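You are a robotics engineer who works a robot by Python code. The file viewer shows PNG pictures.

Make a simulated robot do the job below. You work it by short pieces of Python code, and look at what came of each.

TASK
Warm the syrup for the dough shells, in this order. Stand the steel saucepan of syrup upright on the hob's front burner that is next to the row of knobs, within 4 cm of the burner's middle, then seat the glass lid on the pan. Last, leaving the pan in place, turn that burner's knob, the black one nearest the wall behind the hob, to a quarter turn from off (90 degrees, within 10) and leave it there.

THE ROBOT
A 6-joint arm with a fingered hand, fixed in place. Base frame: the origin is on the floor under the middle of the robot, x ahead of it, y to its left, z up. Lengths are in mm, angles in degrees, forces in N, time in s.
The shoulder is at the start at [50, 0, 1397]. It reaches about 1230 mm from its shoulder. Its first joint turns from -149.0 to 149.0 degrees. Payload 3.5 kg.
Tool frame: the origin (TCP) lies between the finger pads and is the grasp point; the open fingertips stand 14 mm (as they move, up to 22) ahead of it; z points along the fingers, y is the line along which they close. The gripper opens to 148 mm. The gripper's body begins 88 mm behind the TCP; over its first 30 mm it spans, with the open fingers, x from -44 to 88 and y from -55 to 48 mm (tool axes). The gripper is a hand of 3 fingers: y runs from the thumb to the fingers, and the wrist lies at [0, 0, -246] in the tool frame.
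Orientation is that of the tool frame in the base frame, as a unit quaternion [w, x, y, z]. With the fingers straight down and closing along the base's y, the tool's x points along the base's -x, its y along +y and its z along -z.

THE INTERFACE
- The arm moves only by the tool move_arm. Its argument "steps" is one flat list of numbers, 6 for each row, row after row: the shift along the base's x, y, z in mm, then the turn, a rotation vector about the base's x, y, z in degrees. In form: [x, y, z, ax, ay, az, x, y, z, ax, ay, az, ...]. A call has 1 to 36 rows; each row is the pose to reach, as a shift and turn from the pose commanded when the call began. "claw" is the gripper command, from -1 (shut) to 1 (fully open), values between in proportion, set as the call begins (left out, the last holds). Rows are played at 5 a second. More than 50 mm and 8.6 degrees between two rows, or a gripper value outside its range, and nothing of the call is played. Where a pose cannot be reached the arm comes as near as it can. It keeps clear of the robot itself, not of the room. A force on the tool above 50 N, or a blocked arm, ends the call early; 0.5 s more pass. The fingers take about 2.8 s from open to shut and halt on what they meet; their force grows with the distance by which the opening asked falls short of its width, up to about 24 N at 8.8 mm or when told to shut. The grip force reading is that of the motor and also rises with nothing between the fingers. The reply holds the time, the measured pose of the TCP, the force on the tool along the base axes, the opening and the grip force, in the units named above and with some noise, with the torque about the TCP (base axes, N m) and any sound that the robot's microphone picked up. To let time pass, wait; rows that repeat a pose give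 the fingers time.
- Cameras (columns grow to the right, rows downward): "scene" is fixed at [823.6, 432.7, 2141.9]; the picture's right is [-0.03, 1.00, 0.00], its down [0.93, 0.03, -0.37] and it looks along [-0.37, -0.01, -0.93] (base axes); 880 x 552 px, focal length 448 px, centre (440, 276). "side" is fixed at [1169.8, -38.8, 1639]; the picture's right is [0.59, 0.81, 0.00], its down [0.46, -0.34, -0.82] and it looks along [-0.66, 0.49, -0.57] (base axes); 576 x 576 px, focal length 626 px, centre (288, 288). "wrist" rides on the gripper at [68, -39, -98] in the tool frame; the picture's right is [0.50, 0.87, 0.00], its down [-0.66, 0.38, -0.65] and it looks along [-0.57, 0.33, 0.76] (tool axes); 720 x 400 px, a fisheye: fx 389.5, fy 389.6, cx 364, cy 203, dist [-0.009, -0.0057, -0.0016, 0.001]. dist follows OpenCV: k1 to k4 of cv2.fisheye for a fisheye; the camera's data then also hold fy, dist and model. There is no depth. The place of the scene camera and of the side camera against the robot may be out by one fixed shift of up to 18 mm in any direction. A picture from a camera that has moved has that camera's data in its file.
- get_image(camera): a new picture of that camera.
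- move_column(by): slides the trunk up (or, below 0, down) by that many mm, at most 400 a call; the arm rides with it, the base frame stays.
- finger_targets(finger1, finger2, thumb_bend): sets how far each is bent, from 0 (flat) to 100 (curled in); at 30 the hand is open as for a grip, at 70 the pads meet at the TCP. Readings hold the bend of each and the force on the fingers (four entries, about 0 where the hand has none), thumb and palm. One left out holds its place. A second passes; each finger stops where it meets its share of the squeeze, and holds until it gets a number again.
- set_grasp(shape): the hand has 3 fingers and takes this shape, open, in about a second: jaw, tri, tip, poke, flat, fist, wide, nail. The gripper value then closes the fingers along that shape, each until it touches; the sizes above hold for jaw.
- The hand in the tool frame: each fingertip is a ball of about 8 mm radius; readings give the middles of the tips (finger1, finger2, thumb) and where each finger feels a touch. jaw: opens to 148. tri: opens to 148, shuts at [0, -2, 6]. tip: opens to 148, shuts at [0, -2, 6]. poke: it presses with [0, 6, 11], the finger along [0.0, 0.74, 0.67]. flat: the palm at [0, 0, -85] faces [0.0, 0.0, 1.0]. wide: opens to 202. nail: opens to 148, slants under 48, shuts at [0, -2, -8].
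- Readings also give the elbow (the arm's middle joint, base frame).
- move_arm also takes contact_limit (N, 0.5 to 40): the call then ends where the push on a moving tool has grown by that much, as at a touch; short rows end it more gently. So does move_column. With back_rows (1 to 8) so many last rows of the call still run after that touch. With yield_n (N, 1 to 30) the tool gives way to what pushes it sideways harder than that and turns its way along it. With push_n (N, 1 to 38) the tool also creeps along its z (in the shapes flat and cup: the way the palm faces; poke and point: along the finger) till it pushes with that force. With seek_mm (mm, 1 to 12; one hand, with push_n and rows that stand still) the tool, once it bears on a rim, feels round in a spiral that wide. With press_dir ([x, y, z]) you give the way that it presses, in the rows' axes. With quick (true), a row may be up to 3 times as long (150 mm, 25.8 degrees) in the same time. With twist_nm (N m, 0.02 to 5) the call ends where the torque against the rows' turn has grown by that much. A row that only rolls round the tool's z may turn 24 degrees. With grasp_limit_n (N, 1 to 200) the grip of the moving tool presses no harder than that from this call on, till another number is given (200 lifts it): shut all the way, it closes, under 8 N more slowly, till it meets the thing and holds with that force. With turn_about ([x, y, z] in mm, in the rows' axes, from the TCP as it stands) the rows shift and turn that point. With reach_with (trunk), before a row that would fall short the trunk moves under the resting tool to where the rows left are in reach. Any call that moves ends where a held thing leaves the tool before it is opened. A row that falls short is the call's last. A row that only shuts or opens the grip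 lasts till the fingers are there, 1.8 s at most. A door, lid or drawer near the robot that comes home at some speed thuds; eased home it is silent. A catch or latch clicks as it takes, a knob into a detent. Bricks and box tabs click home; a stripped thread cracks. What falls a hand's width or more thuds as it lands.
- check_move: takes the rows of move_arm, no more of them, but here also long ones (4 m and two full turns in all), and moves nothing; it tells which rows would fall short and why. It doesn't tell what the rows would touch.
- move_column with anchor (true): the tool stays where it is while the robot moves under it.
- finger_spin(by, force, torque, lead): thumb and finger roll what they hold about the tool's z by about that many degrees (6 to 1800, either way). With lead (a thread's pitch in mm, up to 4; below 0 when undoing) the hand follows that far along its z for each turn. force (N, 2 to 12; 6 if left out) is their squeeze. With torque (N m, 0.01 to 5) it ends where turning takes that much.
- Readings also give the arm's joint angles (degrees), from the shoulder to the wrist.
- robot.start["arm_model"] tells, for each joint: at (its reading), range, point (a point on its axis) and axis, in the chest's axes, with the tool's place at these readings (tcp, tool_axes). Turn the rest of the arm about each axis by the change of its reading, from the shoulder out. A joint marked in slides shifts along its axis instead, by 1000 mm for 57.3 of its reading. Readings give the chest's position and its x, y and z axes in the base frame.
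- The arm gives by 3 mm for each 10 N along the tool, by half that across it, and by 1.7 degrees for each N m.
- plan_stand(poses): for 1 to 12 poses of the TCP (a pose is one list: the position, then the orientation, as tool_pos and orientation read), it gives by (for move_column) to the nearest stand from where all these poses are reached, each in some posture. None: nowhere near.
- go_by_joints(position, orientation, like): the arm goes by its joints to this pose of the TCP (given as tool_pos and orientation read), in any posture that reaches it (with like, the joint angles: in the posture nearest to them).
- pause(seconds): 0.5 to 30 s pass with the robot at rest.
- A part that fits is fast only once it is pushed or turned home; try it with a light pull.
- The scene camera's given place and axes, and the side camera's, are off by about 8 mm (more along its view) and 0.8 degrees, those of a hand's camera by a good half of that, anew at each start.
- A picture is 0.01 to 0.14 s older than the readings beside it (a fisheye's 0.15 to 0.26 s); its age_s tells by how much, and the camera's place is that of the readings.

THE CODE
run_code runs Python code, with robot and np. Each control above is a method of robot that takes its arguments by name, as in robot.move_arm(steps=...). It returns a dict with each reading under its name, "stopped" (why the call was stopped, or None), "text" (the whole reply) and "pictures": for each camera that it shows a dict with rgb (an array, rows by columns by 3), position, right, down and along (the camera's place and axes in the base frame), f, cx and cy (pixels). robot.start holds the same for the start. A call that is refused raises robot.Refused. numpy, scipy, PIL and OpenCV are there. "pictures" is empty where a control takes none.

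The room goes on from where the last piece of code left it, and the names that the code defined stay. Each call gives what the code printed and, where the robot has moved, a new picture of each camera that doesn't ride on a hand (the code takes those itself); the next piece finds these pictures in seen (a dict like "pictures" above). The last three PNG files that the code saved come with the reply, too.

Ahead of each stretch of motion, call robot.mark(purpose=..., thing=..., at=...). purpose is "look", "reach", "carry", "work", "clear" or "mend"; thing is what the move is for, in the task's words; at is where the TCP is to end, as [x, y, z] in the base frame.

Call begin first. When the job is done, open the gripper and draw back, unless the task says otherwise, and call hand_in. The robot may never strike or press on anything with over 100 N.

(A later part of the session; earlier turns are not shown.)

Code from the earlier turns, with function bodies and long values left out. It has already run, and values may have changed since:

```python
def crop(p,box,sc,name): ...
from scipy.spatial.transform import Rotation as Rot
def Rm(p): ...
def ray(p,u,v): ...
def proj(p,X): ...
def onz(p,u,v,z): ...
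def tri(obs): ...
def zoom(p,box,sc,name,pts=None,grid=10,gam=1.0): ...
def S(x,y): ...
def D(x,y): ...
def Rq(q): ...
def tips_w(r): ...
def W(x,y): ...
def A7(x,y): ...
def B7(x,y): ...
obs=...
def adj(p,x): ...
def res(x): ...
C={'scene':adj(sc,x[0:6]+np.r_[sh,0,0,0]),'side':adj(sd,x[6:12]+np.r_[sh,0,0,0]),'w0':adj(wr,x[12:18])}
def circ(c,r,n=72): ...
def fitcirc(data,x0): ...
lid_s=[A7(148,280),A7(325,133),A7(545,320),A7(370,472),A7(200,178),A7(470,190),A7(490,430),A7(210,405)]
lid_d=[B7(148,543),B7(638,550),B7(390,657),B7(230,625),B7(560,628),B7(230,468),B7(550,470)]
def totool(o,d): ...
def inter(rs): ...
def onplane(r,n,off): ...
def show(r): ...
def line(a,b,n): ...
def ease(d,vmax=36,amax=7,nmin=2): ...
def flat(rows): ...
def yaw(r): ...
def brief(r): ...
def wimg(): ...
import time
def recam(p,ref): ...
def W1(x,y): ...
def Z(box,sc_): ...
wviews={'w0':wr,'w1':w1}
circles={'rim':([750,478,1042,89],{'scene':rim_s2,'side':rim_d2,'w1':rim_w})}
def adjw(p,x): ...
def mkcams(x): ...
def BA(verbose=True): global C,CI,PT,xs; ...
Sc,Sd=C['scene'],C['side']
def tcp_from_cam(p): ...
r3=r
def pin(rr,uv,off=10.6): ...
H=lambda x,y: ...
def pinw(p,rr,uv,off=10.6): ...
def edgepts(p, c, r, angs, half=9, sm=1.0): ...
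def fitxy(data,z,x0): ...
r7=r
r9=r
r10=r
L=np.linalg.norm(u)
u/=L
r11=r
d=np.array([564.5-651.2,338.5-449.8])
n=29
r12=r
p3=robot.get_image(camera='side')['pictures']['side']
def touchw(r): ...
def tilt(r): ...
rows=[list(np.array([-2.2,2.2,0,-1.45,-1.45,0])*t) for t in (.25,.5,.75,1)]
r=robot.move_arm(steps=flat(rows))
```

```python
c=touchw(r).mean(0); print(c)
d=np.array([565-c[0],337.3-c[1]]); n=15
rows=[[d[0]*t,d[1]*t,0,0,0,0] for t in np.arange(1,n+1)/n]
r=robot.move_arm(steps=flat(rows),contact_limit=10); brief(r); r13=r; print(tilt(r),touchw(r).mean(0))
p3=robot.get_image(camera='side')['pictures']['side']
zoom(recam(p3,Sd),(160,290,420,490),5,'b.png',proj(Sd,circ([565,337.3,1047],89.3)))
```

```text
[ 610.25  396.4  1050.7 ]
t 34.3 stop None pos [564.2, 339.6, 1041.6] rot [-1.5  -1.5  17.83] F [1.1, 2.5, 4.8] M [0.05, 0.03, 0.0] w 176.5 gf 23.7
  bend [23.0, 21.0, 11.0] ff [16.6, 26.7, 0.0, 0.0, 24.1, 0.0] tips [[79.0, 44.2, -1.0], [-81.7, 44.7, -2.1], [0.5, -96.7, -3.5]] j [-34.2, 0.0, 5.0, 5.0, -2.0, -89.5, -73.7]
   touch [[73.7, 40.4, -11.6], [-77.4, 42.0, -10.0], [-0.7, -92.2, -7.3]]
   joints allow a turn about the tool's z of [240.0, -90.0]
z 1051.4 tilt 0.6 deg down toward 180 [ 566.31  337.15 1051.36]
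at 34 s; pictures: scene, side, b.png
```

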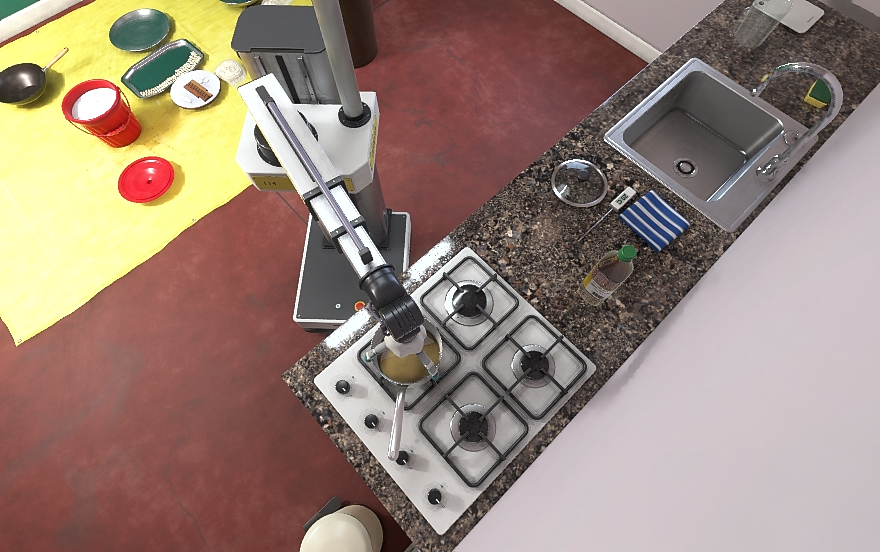

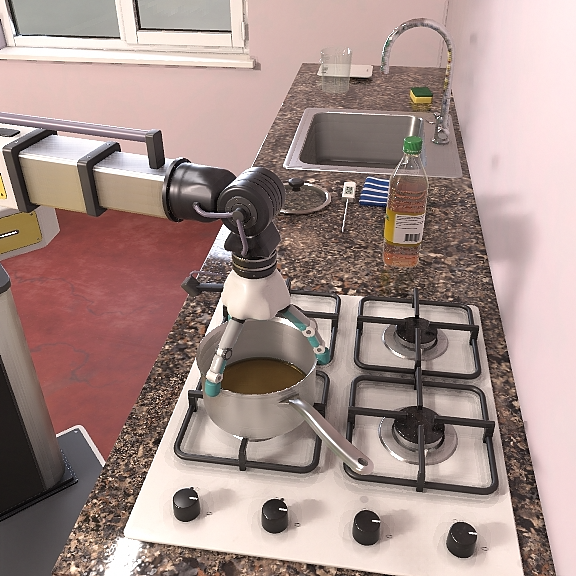

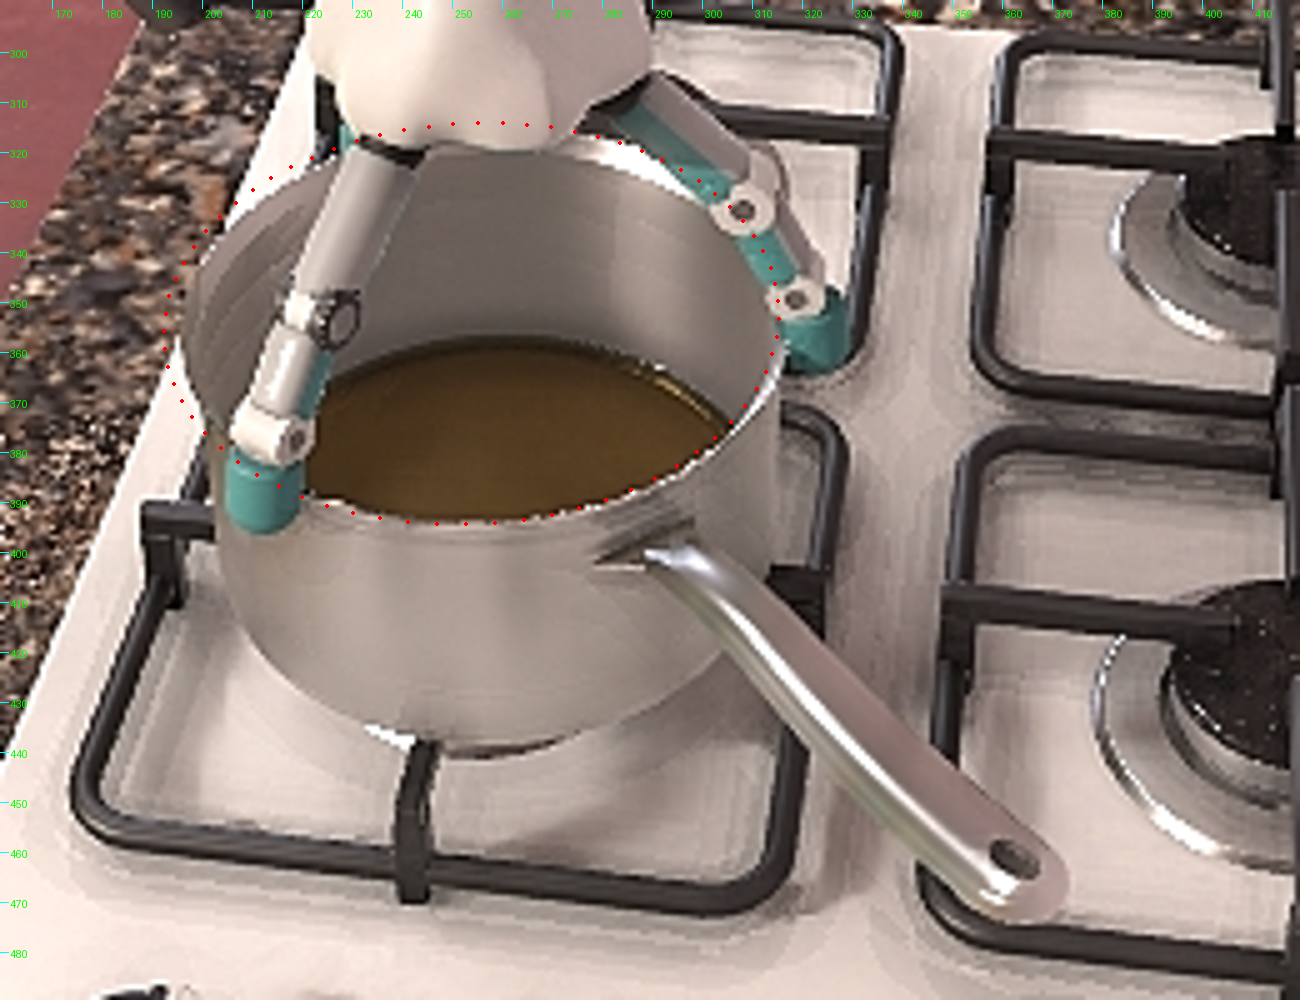

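```python
def ok(r):
    brief(r); assert r['stopped'] is None, r['stopped']; return r
robot.mark(purpose='clear',thing='steel saucepan of syrup',at=[564,339,1100])
r=ok(robot.move_arm(steps=flat([[0,0,0,0,0,0]]*4),claw=1))
assert max(r['finger forces'])<1
r=ok(robot.move_column(by=55))
time.sleep(0.3); w14=wimg(); r14=r
lid0=PT['lid']
robot.mark(purpose='reach',thing='glass lid',at=[float(lid0[0]),float(lid0[1]),945])
Rd=(Rot.from_rotvec([0,0,np.radians(18)])*Rq([0,0,1,0])*Rq(r['orientation']).inv()).as_rotvec(degrees=True)
d=[lid0[0]-r['tool_pos'][0],lid0[1]-r['tool_pos'][1],0,*Rd]
rows=ease(d,vmax=29); print(len(rows),d)
ck=robot.check_move(steps=flat(rows))['text']; print(ck)
if ck.startswith('every'):
    r=ok(robot.move_arm(steps=flat(rows),claw=-0.2))
    time.sleep(0.4); w15=wimg(); r15=r
    W15=adjw(w15,xs[12:18])
    zoom(W15,(0,0,720,400),2,'a.png',np.r_[proj(W15,circ([lid0[0],lid0[1],906],91)),proj(W15,circ([lid0[0],lid0[1],946],20,24))],grid=40)
```

```text
t 36.8 stop None pos [564.3, 339.7, 1041.5] rot [-1.61 -1.38 17.83] F [-0.2, 0.9, 0.1] M [0.01, 0.02, -0.04] w 202.0 gf 0.0
  bend [5.0, 4.0, 0.0] ff [0.1, 0.1, 0.0, 0.0, 0.0, 0.0] tips [[94.4, 54.9, -12.0], [-95.2, 54.6, -12.3], [0.2, -109.0, -13.9]] j [-34.3, 0.0, 5.0, 5.0, -2.0, -89.5, -73.6]
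   mean force [0.13, 0.49, 0.73]
   joints allow a turn about the tool's z of [240.0, -90.0]
t 38.0 stop None pos [564.9, 341.2, 1096.3] rot [-1.61 -1.38 17.83] F [0.9, -0.1, -0.2] M [-0.01, 0.0, -0.01] w 202.0 gf 0.0
  bend [5.0, 4.0, 0.0] ff [0.0, 0.0, 0.0, 0.0, 0.0, 0.1] tips [[94.4, 54.9, -12.0], [-95.2, 54.6, -12.3], [0.2, -109.0, -13.9]] j [-34.3, 0.0, 5.0, 5.0, -2.0, -89.5, -73.6]
31 [np.float64(-592.9928035122949), np.float64(518.836613037821), 0, np.float64(1.3691472833009597), np.float64(1.6088162667224586), np.float64(0.1679074988882746)]
every row is in reach
fingertips at the last pose, as now bent (base frame): [[-136.0, 882.0, 1109.0], [46.0, 941.0, 1108.0], [5.0, 755.0, 1110.0]]
t 44.7 stop None pos [-28.2, 858.9, 1095.7] rot [ 0.23 -0.12 17.83] F [1.1, 0.3, -0.4] M [0.0, -0.01, 0.0] w 80.1 gf 0.0
  bend [48.0, 48.0, 48.0] ff [0.0, 0.0, 0.0, 0.0, 0.0, 0.1] tips [[42.7, 23.7, 6.8], [-41.9, 23.7, 5.7], [-0.2, -48.4, 6.0]] j [-95.2, 0.0, 12.0, 12.1, -0.1, -89.9, -12.7]
   joints allow a turn about the tool's z of [0.0, 0.0]
at 45 s; pictures: scene, side, a.png
```

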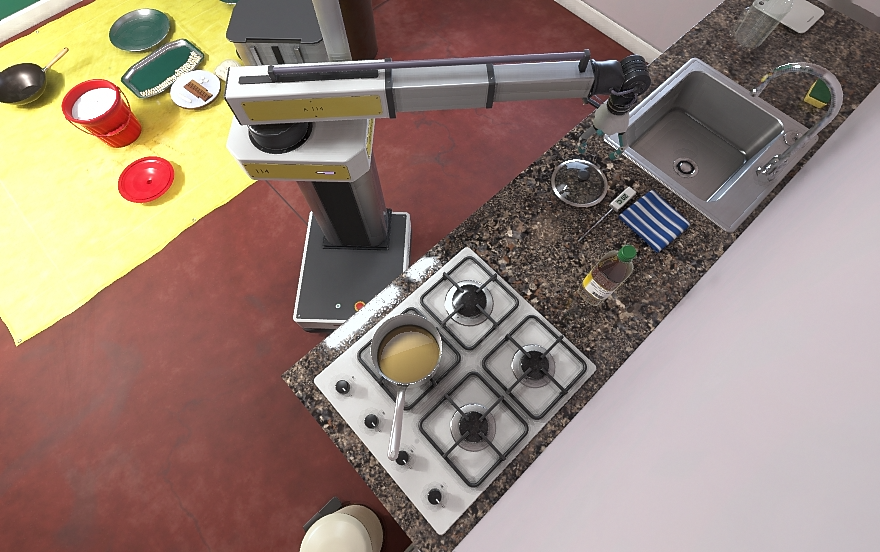

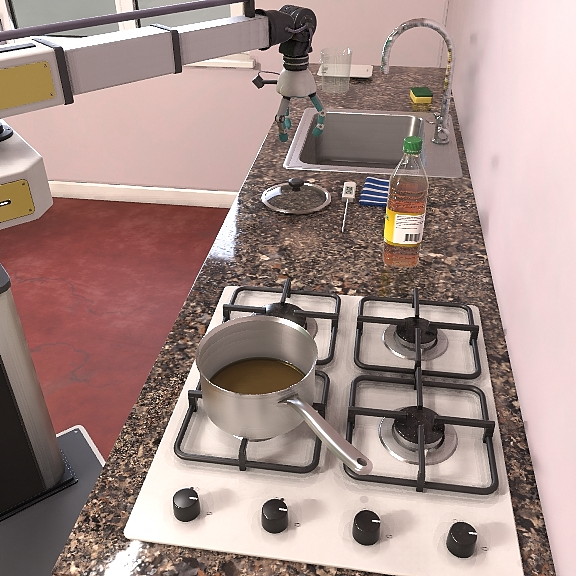

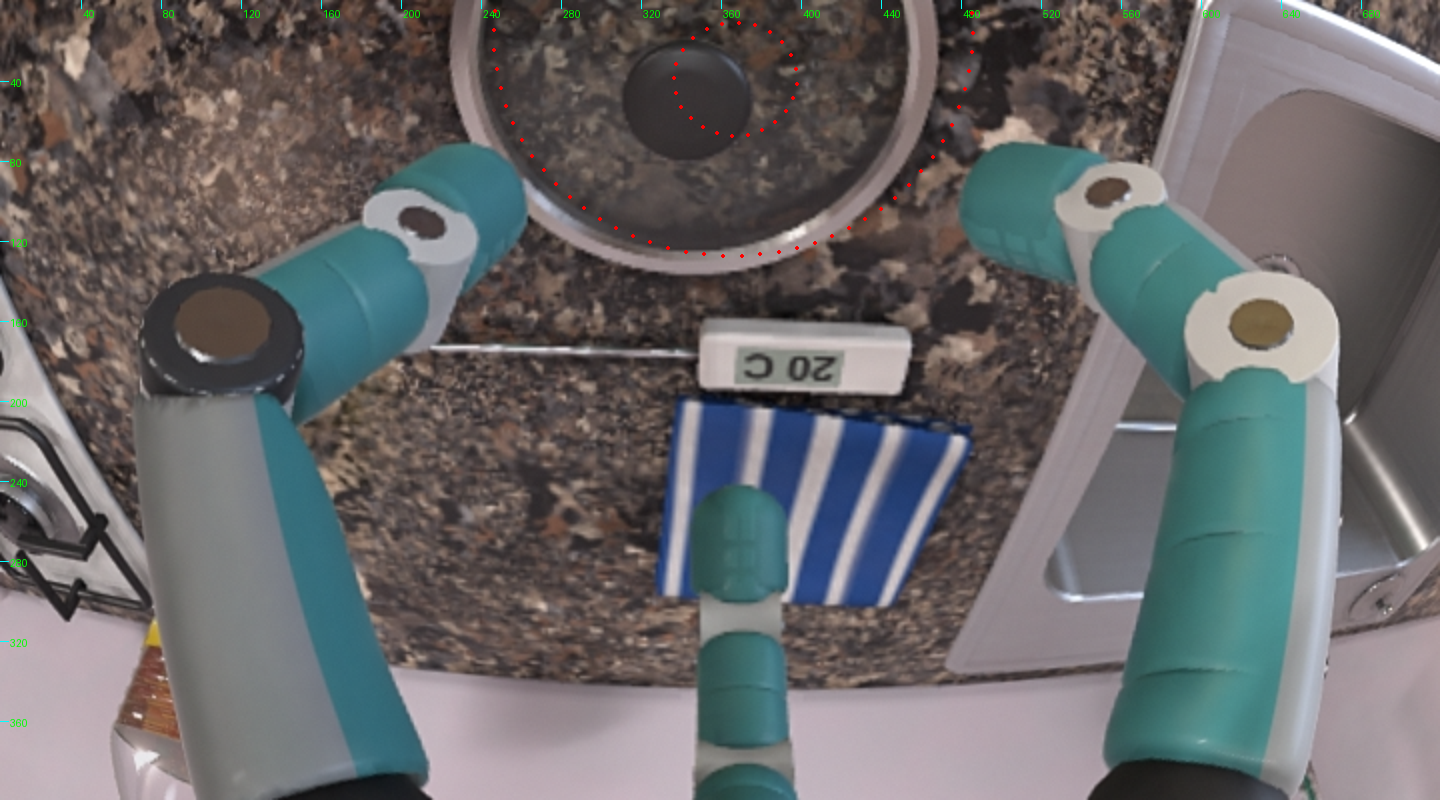

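```python
w15b=wimg(); print(tcp_from_cam(w15),tcp_from_cam(w15b),w15['age_s'],np.abs(w15b['rgb'].astype(int)-w15['rgb']).mean())
wviews['w15']=w15b
obs['th1']['w15']=H(911,331); obs['th2']['w15']=H(903,394); obs['th3']['w15']=H(701,330)
obs['tw']['w15']=H(690,403); obs['tw2']['w15']=H(958,437)
lid_w=[H(*p) for p in [(455,0),(451,60),(470,135),(535,220),(610,260),(700,275),(800,255),(880,200),(925,125),(938,50)]]
circles['lidrim']=([-18,850,908,91],{'scene':lid_s,'side':lid_d,'w15':lid_w})
knob_w=[H(*p) for p in [(622,100),(640,55),(690,41),(735,60),(752,100),(735,142),(688,160),(642,143)]]
knob_d=[B7(340,432),B7(448,434)]
knob_s=[A7(336,245),A7(417,245),A7(378,210),A7(376,285)]
circles['lidknob']=([-18,850,946,20],{'scene':knob_s,'side':knob_d,'w15':knob_w})
BA()
Sc,Sd=C['scene'],C['side']
zoom(C['w15'],(210,0,500,230),5,'a.png',np.r_[proj(C['w15'],circ(CI['lidrim'][:3],CI['lidrim'][3])),proj(C['w15'],circ(CI['lidknob'][:3],CI['lidknob'][3],24))],grid=20,gam=0.7)
zoom(Sd,(255,170,340,220),14,'b.png',np.r_[proj(Sd,circ(CI['lidrim'][:3],CI['lidrim'][3])),proj(Sd,circ(CI['lidknob'][:3],CI['lidknob'][3],24))],gam=0.7)
```

```text
[ -29.    857.98 1096.35] [ -29.    857.98 1096.35] 0.231 1.7710034722222223
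[[-4.25  2.05  3.64 -0.32 -0.06  0.12]
 [ 0.48 -0.82 -2.38 -0.02  0.49 -0.15]
 [-3.46  2.86  1.13 -0.48  0.21  0.37]] [-10.13   2.66   2.06   2.54   0.37] 55.513461864291486
k1 [659.12 171.9  942.48] [[0.2, -0.1], [-0.0, -0.2], [-0.7, 0.2]]
k2 [744.09 256.84 942.55] [[0.3, 0.3], [-0.1, -0.0], [-0.1, -0.3]]
k3 [829.33 341.39 942.54] [[-0.1, -0.1], [0.1, -0.1], [-0.3, -0.3]]
k4 [914.77 426.48 942.51] [[-0.1, 0.3], [-0.2, -0.1], [0.1, -0.4], [0.1, 0.5]]
hole [ 994.13  430.   1054.11] [[-0.4, 0.4], [-0.2, -0.0], [0.2, -0.1], [0.6, 0.3]]
stain [780.55 367.95 913.9 ] [[-0.1, -0.3], [0.1, 0.2], [0.3, 0.0]]
d1 [623.13 186.94 913.88] [[0.3, -0.3], [-0.1, 0.0], [-0.3, 0.2]]
d2 [714.14 277.61 913.82] [[0.1, -0.2], [-0.2, 0.0], [-0.0, 0.7]]
d3 [804.88 356.77 913.81] [[-0.1, -0.1], [0.1, 0.5]]
d4 [885.23 436.68 913.85] [[0.0, -0.1], [-0.1, 0.2]]
o1 [672.92 186.05 913.9 ] [[0.2, -0.1], [-0.4, -0.4]]
gF [489.19 260.84 952.93] [[-0.3, 0.4], [2.1, 0.5]]
gFi [550.32 323.93 953.06] [[0.2, 0.1], [-0.1, -0.7]]
gR [639.17 262.71 952.87] [[-0.4, 0.2], [-0.0, -0.3], [0.1, 0.2]]
gLi [548.25 352.97 952.88] [[-0.3, 0.3], [1.8, 1.6]]
lid [-16.72 853.06 961.85] [[-0.1, -0.1], [0.1, 0.0]]
cap [ 350.43  864.03 1182.86] [[0.1, 0.2], [-0.2, -0.0]]
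tip [192.8  832.58 914.31] [[-0.0, -0.0], [0.0, 0.0]]
th1 [  -3.8  1005.05  918.99] [[-0.9, -0.1], [-0.3, 0.9], [0.5, 2.0]]
th2 [  17.69 1027.48  922.72] [[0.4, -0.8], [0.2, 0.0], [-0.5, -0.4]]
th3 [ 63.06 939.42 921.87] [[-0.4, 0.1], [-0.5, 0.2], [0.4, 1.0]]
tw [ 98.52 968.71 916.82] [[-0.2, 0.2], [-0.2, -0.0], [0.2, 0.3]]
tw2 [  12.85 1073.41  921.88] [[-0.1, 0.3], [-0.5, 0.3], [0.4, 0.8]]
o4 [928.16 440.44 913.89] [[0.1, -0.2], [0.1, 0.0]]
cc [1064.25  424.08  907.15] [[0.1, -0.1], [-0.1, 0.1]]
gB [653.35 752.85 953.07] [[0.2, -0.2], [0.2, 0.6], [0.1, -0.4]]
gBi [597.81 693.05 952.93] [[0.1, 0.5], [-0.3, -0.1]]
gF2 [652.03 602.53 953.01] [[-1.0, -0.0], [0.4, -1.5]]
gF2i [591.3  664.05 953.05] [[-1.8, -0.3], [0.6, -0.7]]
rim [ 753.11  480.46 1047.65   89.79] +- [0.76 0.76 2.06 0.29]
lidrim [-14.57 851.98 917.01  90.5 ] +- [1.06 0.9  2.22 0.29]
lidknob [-14.51 851.65 959.42  20.31] +- [0.99 0.9  2.45 0.28]
at 45 s; pictures: a.png, b.png
```

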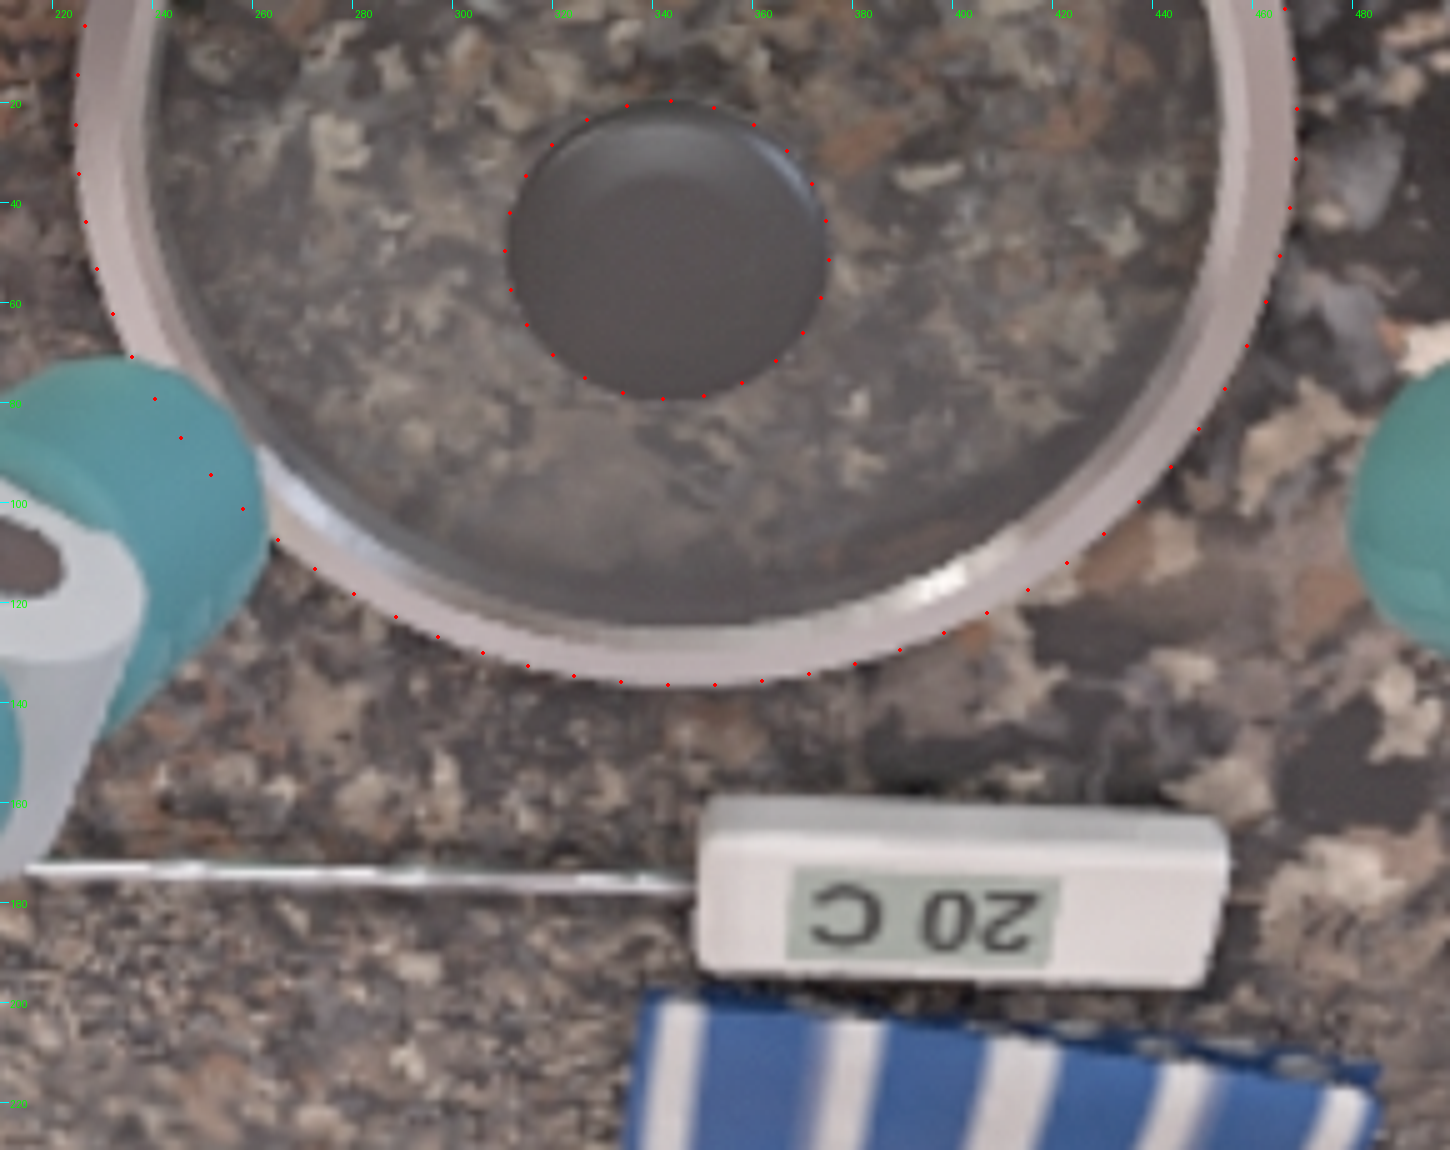

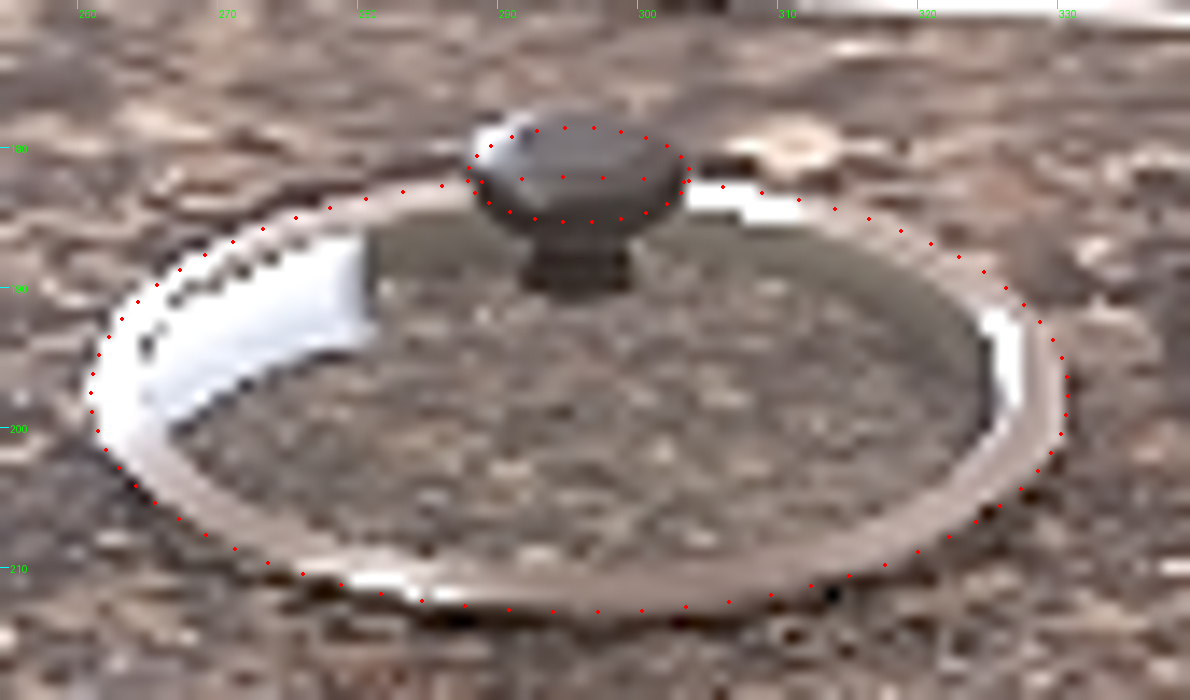

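```python
robot.mark(purpose='reach',thing='glass lid',at=[-14.5,851.8,957])
d=[-14.5+28.5,851.8-858.6,0,0,0,0]
r=ok(robot.move_arm(steps=flat(ease(d,vmax=8))))
r=ok(robot.move_column(by=992-r['tool_pos'][2]))
time.sleep(0.4); w16=wimg(); r16=r; print(tcp_from_cam(w16))
W16=adjw(w16,xs[12:18])
zoom(W16,(0,0,720,400),2,'a.png',np.r_[proj(W16,circ(CI['lidrim'][:3],CI['lidrim'][3])),proj(W16,circ(CI['lidknob'][:3],CI['lidknob'][3],24))],grid=40,gam=0.8)
```

```text
t 45.6 stop None pos [-15.3, 851.5, 1096.3] rot [ 0.23 -0.12 17.83] F [0.4, -0.1, -1.0] M [-0.02, 0.0, 0.02] w 80.1 gf 0.0
  bend [48.0, 48.0, 48.0] ff [0.1, 0.0, 0.0, 0.1, 0.1, 0.0] tips [[42.7, 23.7, 6.8], [-41.9, 23.7, 5.7], [-0.2, -48.4, 6.0]] j [-94.4, 0.0, 11.8, 11.9, -0.1, -89.9, -13.5]
   joints allow a turn about the tool's z of [180.0, -150.0]
t 47.3 stop None pos [-13.9, 852.3, 991.3] rot [ 0.23 -0.12 17.83] F [0.1, 0.0, -0.1] M [-0.03, 0.02, 0.0] w 80.1 gf 0.1
  bend [48.0, 48.0, 48.0] ff [0.0, 0.1, 0.0, 0.0, 0.0, 0.0] tips [[42.7, 23.7, 6.8], [-41.9, 23.7, 5.7], [-0.2, -48.4, 6.0]] j [-94.4, 0.0, 11.8, 11.9, -0.1, -89.9, -13.5]
[-14.92 852.18 991.4 ]
at 47 s; pictures: scene, side, a.png
```

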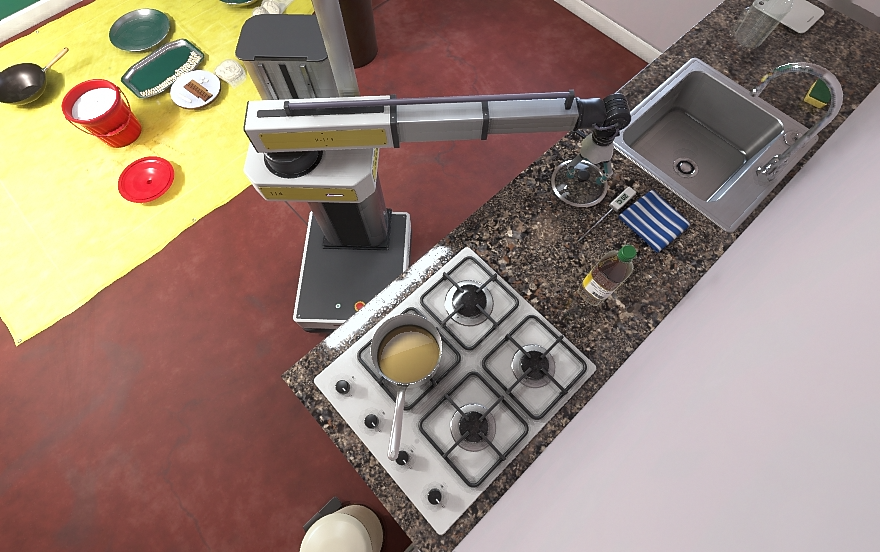

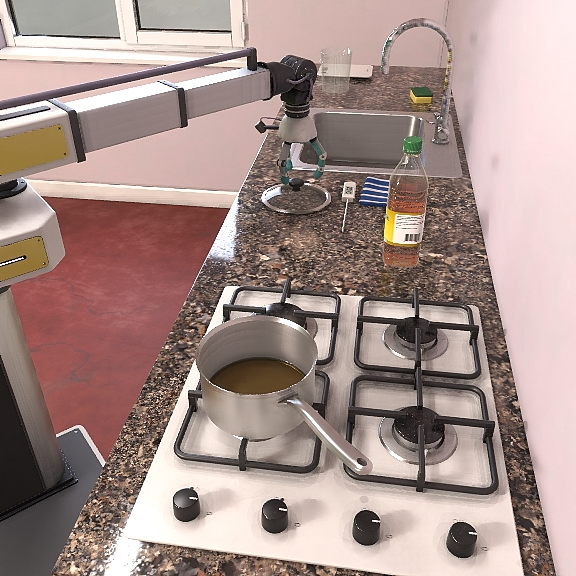

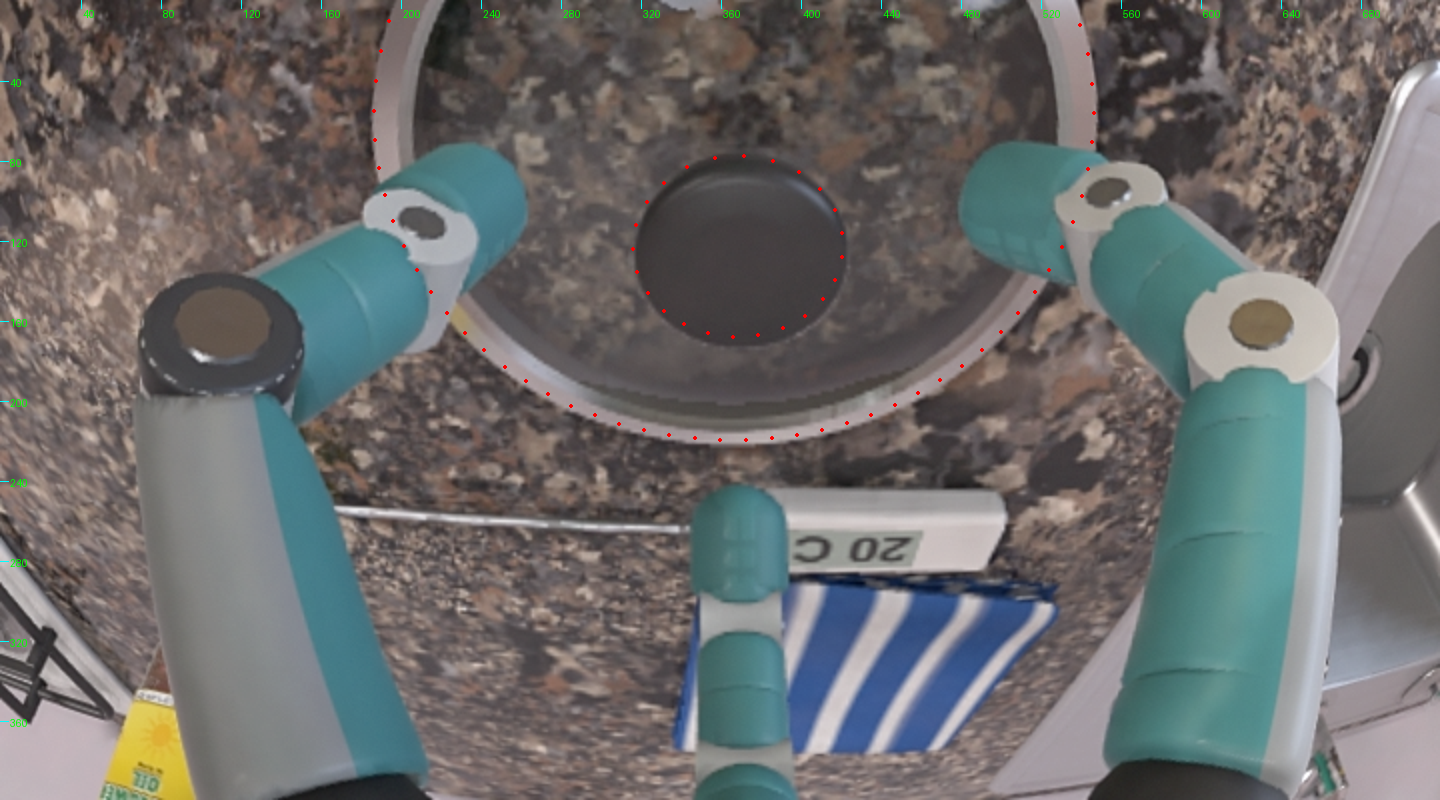

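```python
W15=adjw(w15b,xs[12:18])
kw2=[H(*p) for p in [(634,252),(660,186),(740,154),(815,183),(847,250),(820,315),(740,347),(665,318)]]
lw2=[H(*p) for p in [(393,0),(372,115),(380,185),(447,318),(560,405),(735,445),(900,408),(1040,285),(1097,115),(1078,0)]]
kfit=fitcirc([(W15,knob_w),(W16,kw2)],[-14,852,959,20])[0]; lfit=fitcirc([(W15,lid_w),(W16,lw2)],[-14,852,917,90])[0]
print(kfit,lfit)
zg=float(np.clip(kfit[2]-2.5,956,961))
r=ok(robot.move_column(by=zg-r16['tool_pos'][2],contact_limit=3))
r=ok(robot.move_arm(steps=flat([[0,0,0,0,0,0]]*9),claw=-1)); r17=r
print(touchw(r))
w17=wimg(); W17=adjw(w17,xs[12:18])
zoom(W17,(0,0,720,400),2,'a.png',np.r_[proj(W17,circ(lfit[:3],lfit[3]))],grid=40,gam=0.8)
p=robot.get_image(camera='side')['pictures']['side']
zoom(p,(250,120,345,220),10,'b.png',gam=0.8)
```

```text
[-16.17 850.22 965.24  20.13] [-15.28 851.44 920.77  89.49]
t 49.8 stop None pos [-14.0, 852.4, 961.3] rot [ 0.23 -0.12 17.83] F [-0.1, -0.4, -0.2] M [-0.01, 0.01, -0.03] w 80.1 gf 0.0
  bend [48.0, 48.0, 48.0] ff [0.1, 0.0, 0.0, 0.0, 0.1, 0.0] tips [[42.7, 23.7, 6.8], [-41.9, 23.7, 5.7], [-0.2, -48.4, 6.0]] j [-94.3, 0.0, 11.8, 11.9, -0.1, -89.9, -13.6]
t 53.4 stop None pos [-14.0, 852.7, 961.1] rot [ 0.12 -0.12 17.83] F [0.6, -0.8, 0.1] M [0.0, 0.0, -0.03] w 34.2 gf 17.2
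  bend [62.0, 65.0, 61.0] ff [17.1, 14.3, 0.1, 0.1, 10.6, 0.0] tips [[20.6, 11.6, 4.7], [-16.3, 9.4, 3.5], [0.1, -22.1, 3.6]] j [-94.3, 0.0, 11.8, 11.9, -0.1, -89.9, -13.6]
   mean force [-0.02, -0.06, -0.04]
   touch [[17.8, 11.6, 4.8], [-13.6, 7.6, 3.1], [0.6, -17.8, -0.8]]
   joints allow a turn about the tool's z of [180.0, -150.0]
[[-34.49 858.3  956.28]
 [ -3.38 864.11 958.04]
 [ -9.12 835.57 961.87]]
at 53 s; pictures: scene, side, a.png, b.png
```

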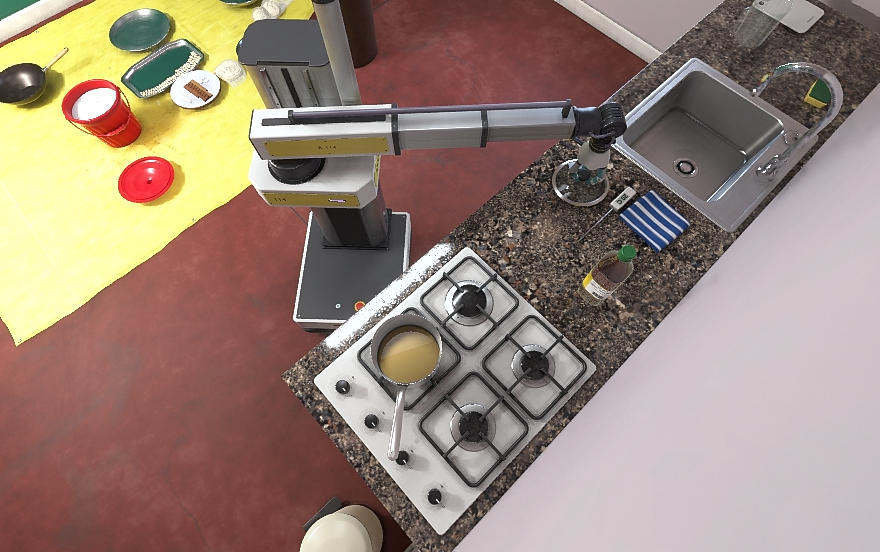

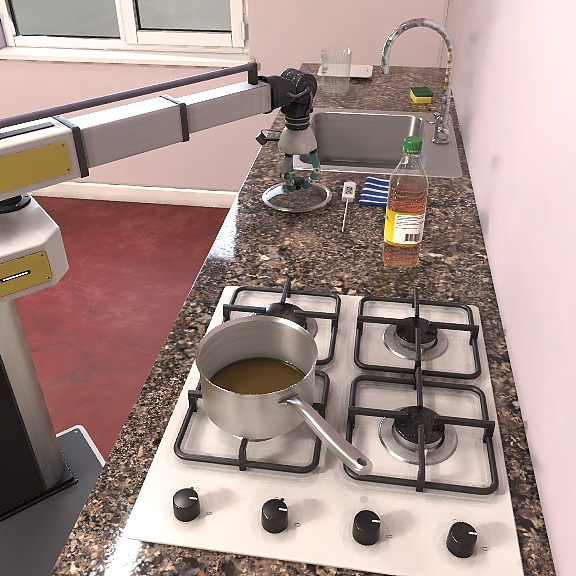

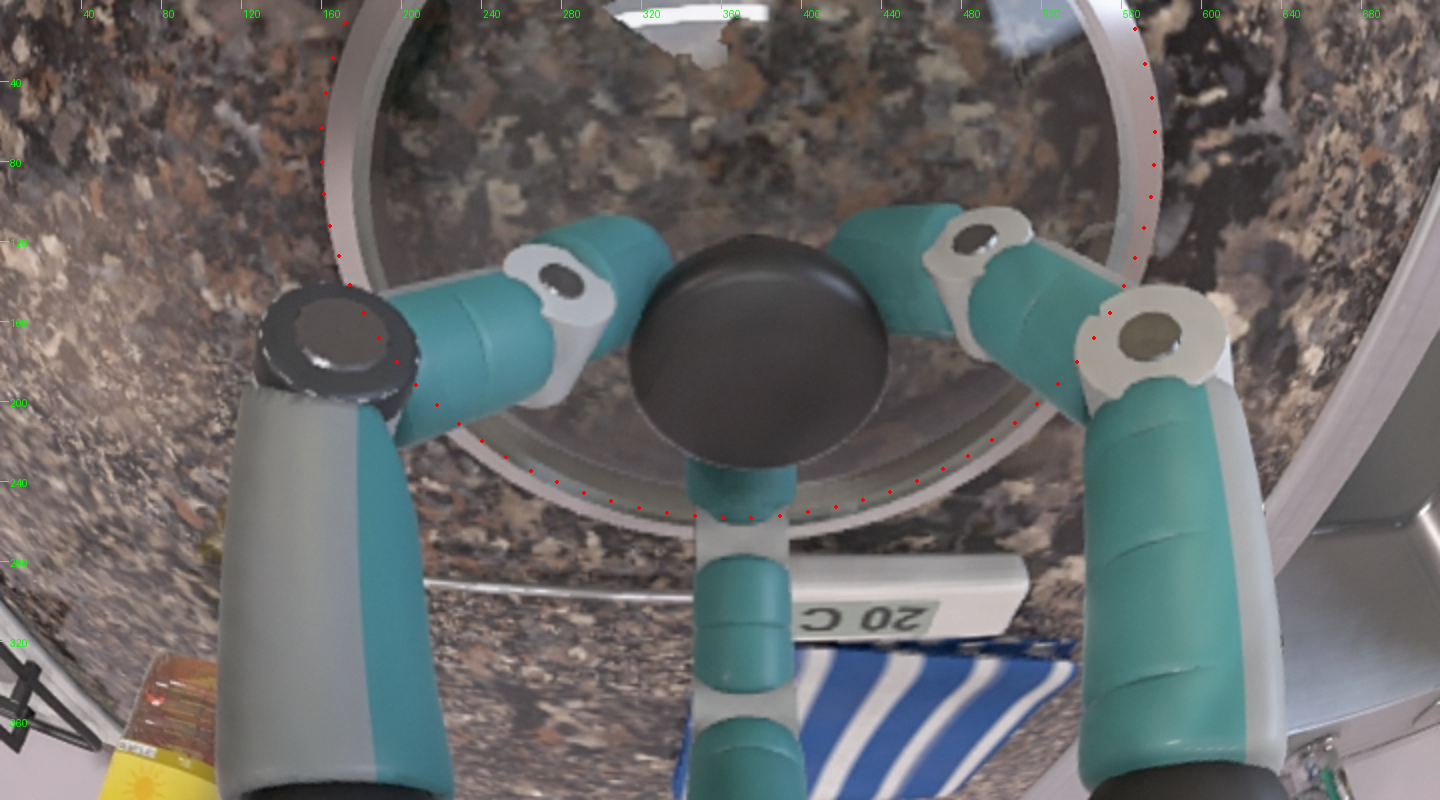

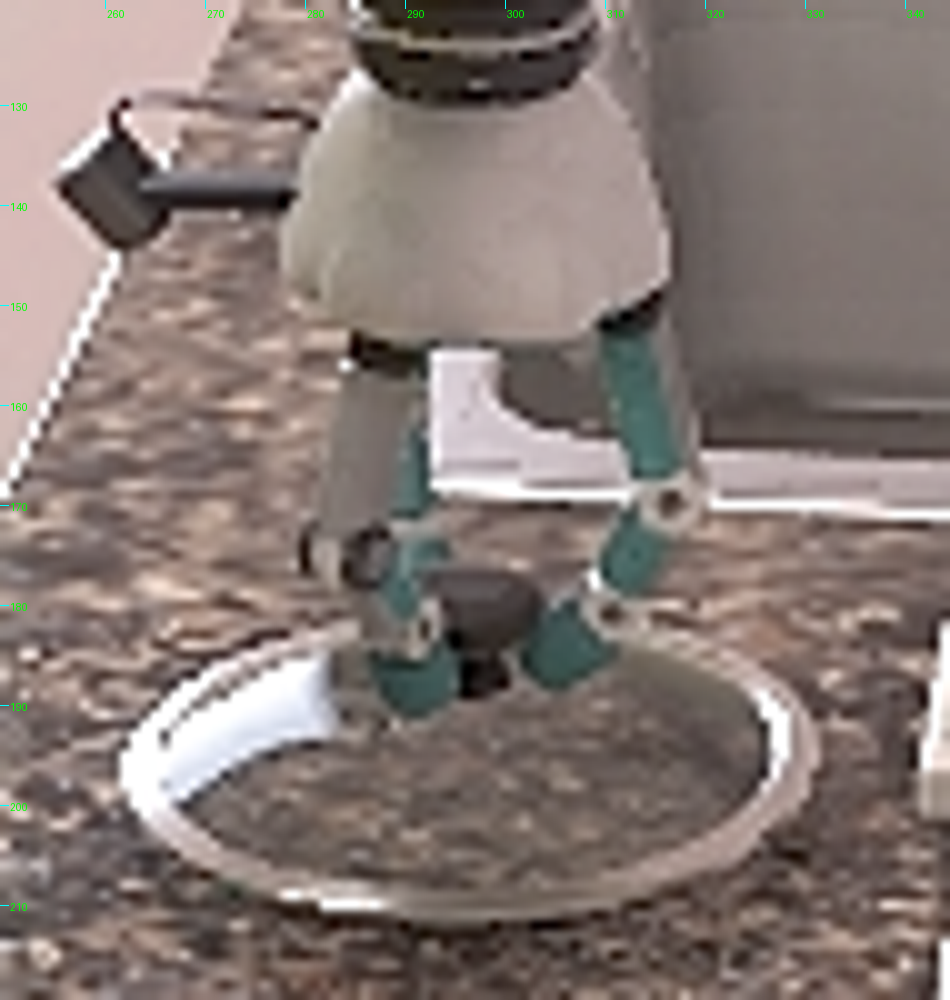

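```python
robot.mark(purpose='carry',thing='glass lid',at=[567,338,1097])
r=ok(robot.move_column(by=15,contact_limit=20)); r18=r
w18=wimg(); W18=adjw(w18,xs[12:18])
zoom(W18,(0,0,720,400),2,'a.png',None,grid=40,gam=0.8)
p=robot.get_image(camera='side')['pictures']['side']
zoom(p,(250,120,345,220),10,'b.png',gam=0.8)
```

```text
t 54.9 stop None pos [-14.4, 851.6, 977.3] rot [ 0.12 -0.12 17.83] F [0.0, 0.4, -2.5] M [0.0, -0.02, -0.01] w 34.3 gf 24.4
  bend [63.0, 66.0, 61.0] ff [25.9, 21.0, 0.0, 0.0, 16.5, 0.0] tips [[19.7, 11.3, 3.7], [-14.7, 9.3, 3.8], [0.5, -21.3, 4.9]] j [-94.3, 0.0, 11.8, 11.9, -0.1, -89.9, -13.6]
   touch [[17.9, 11.7, 3.9], [-13.7, 6.1, 2.5], [0.6, -17.2, -1.6]]
at 55 s; pictures: scene, side, a.png, b.png
```

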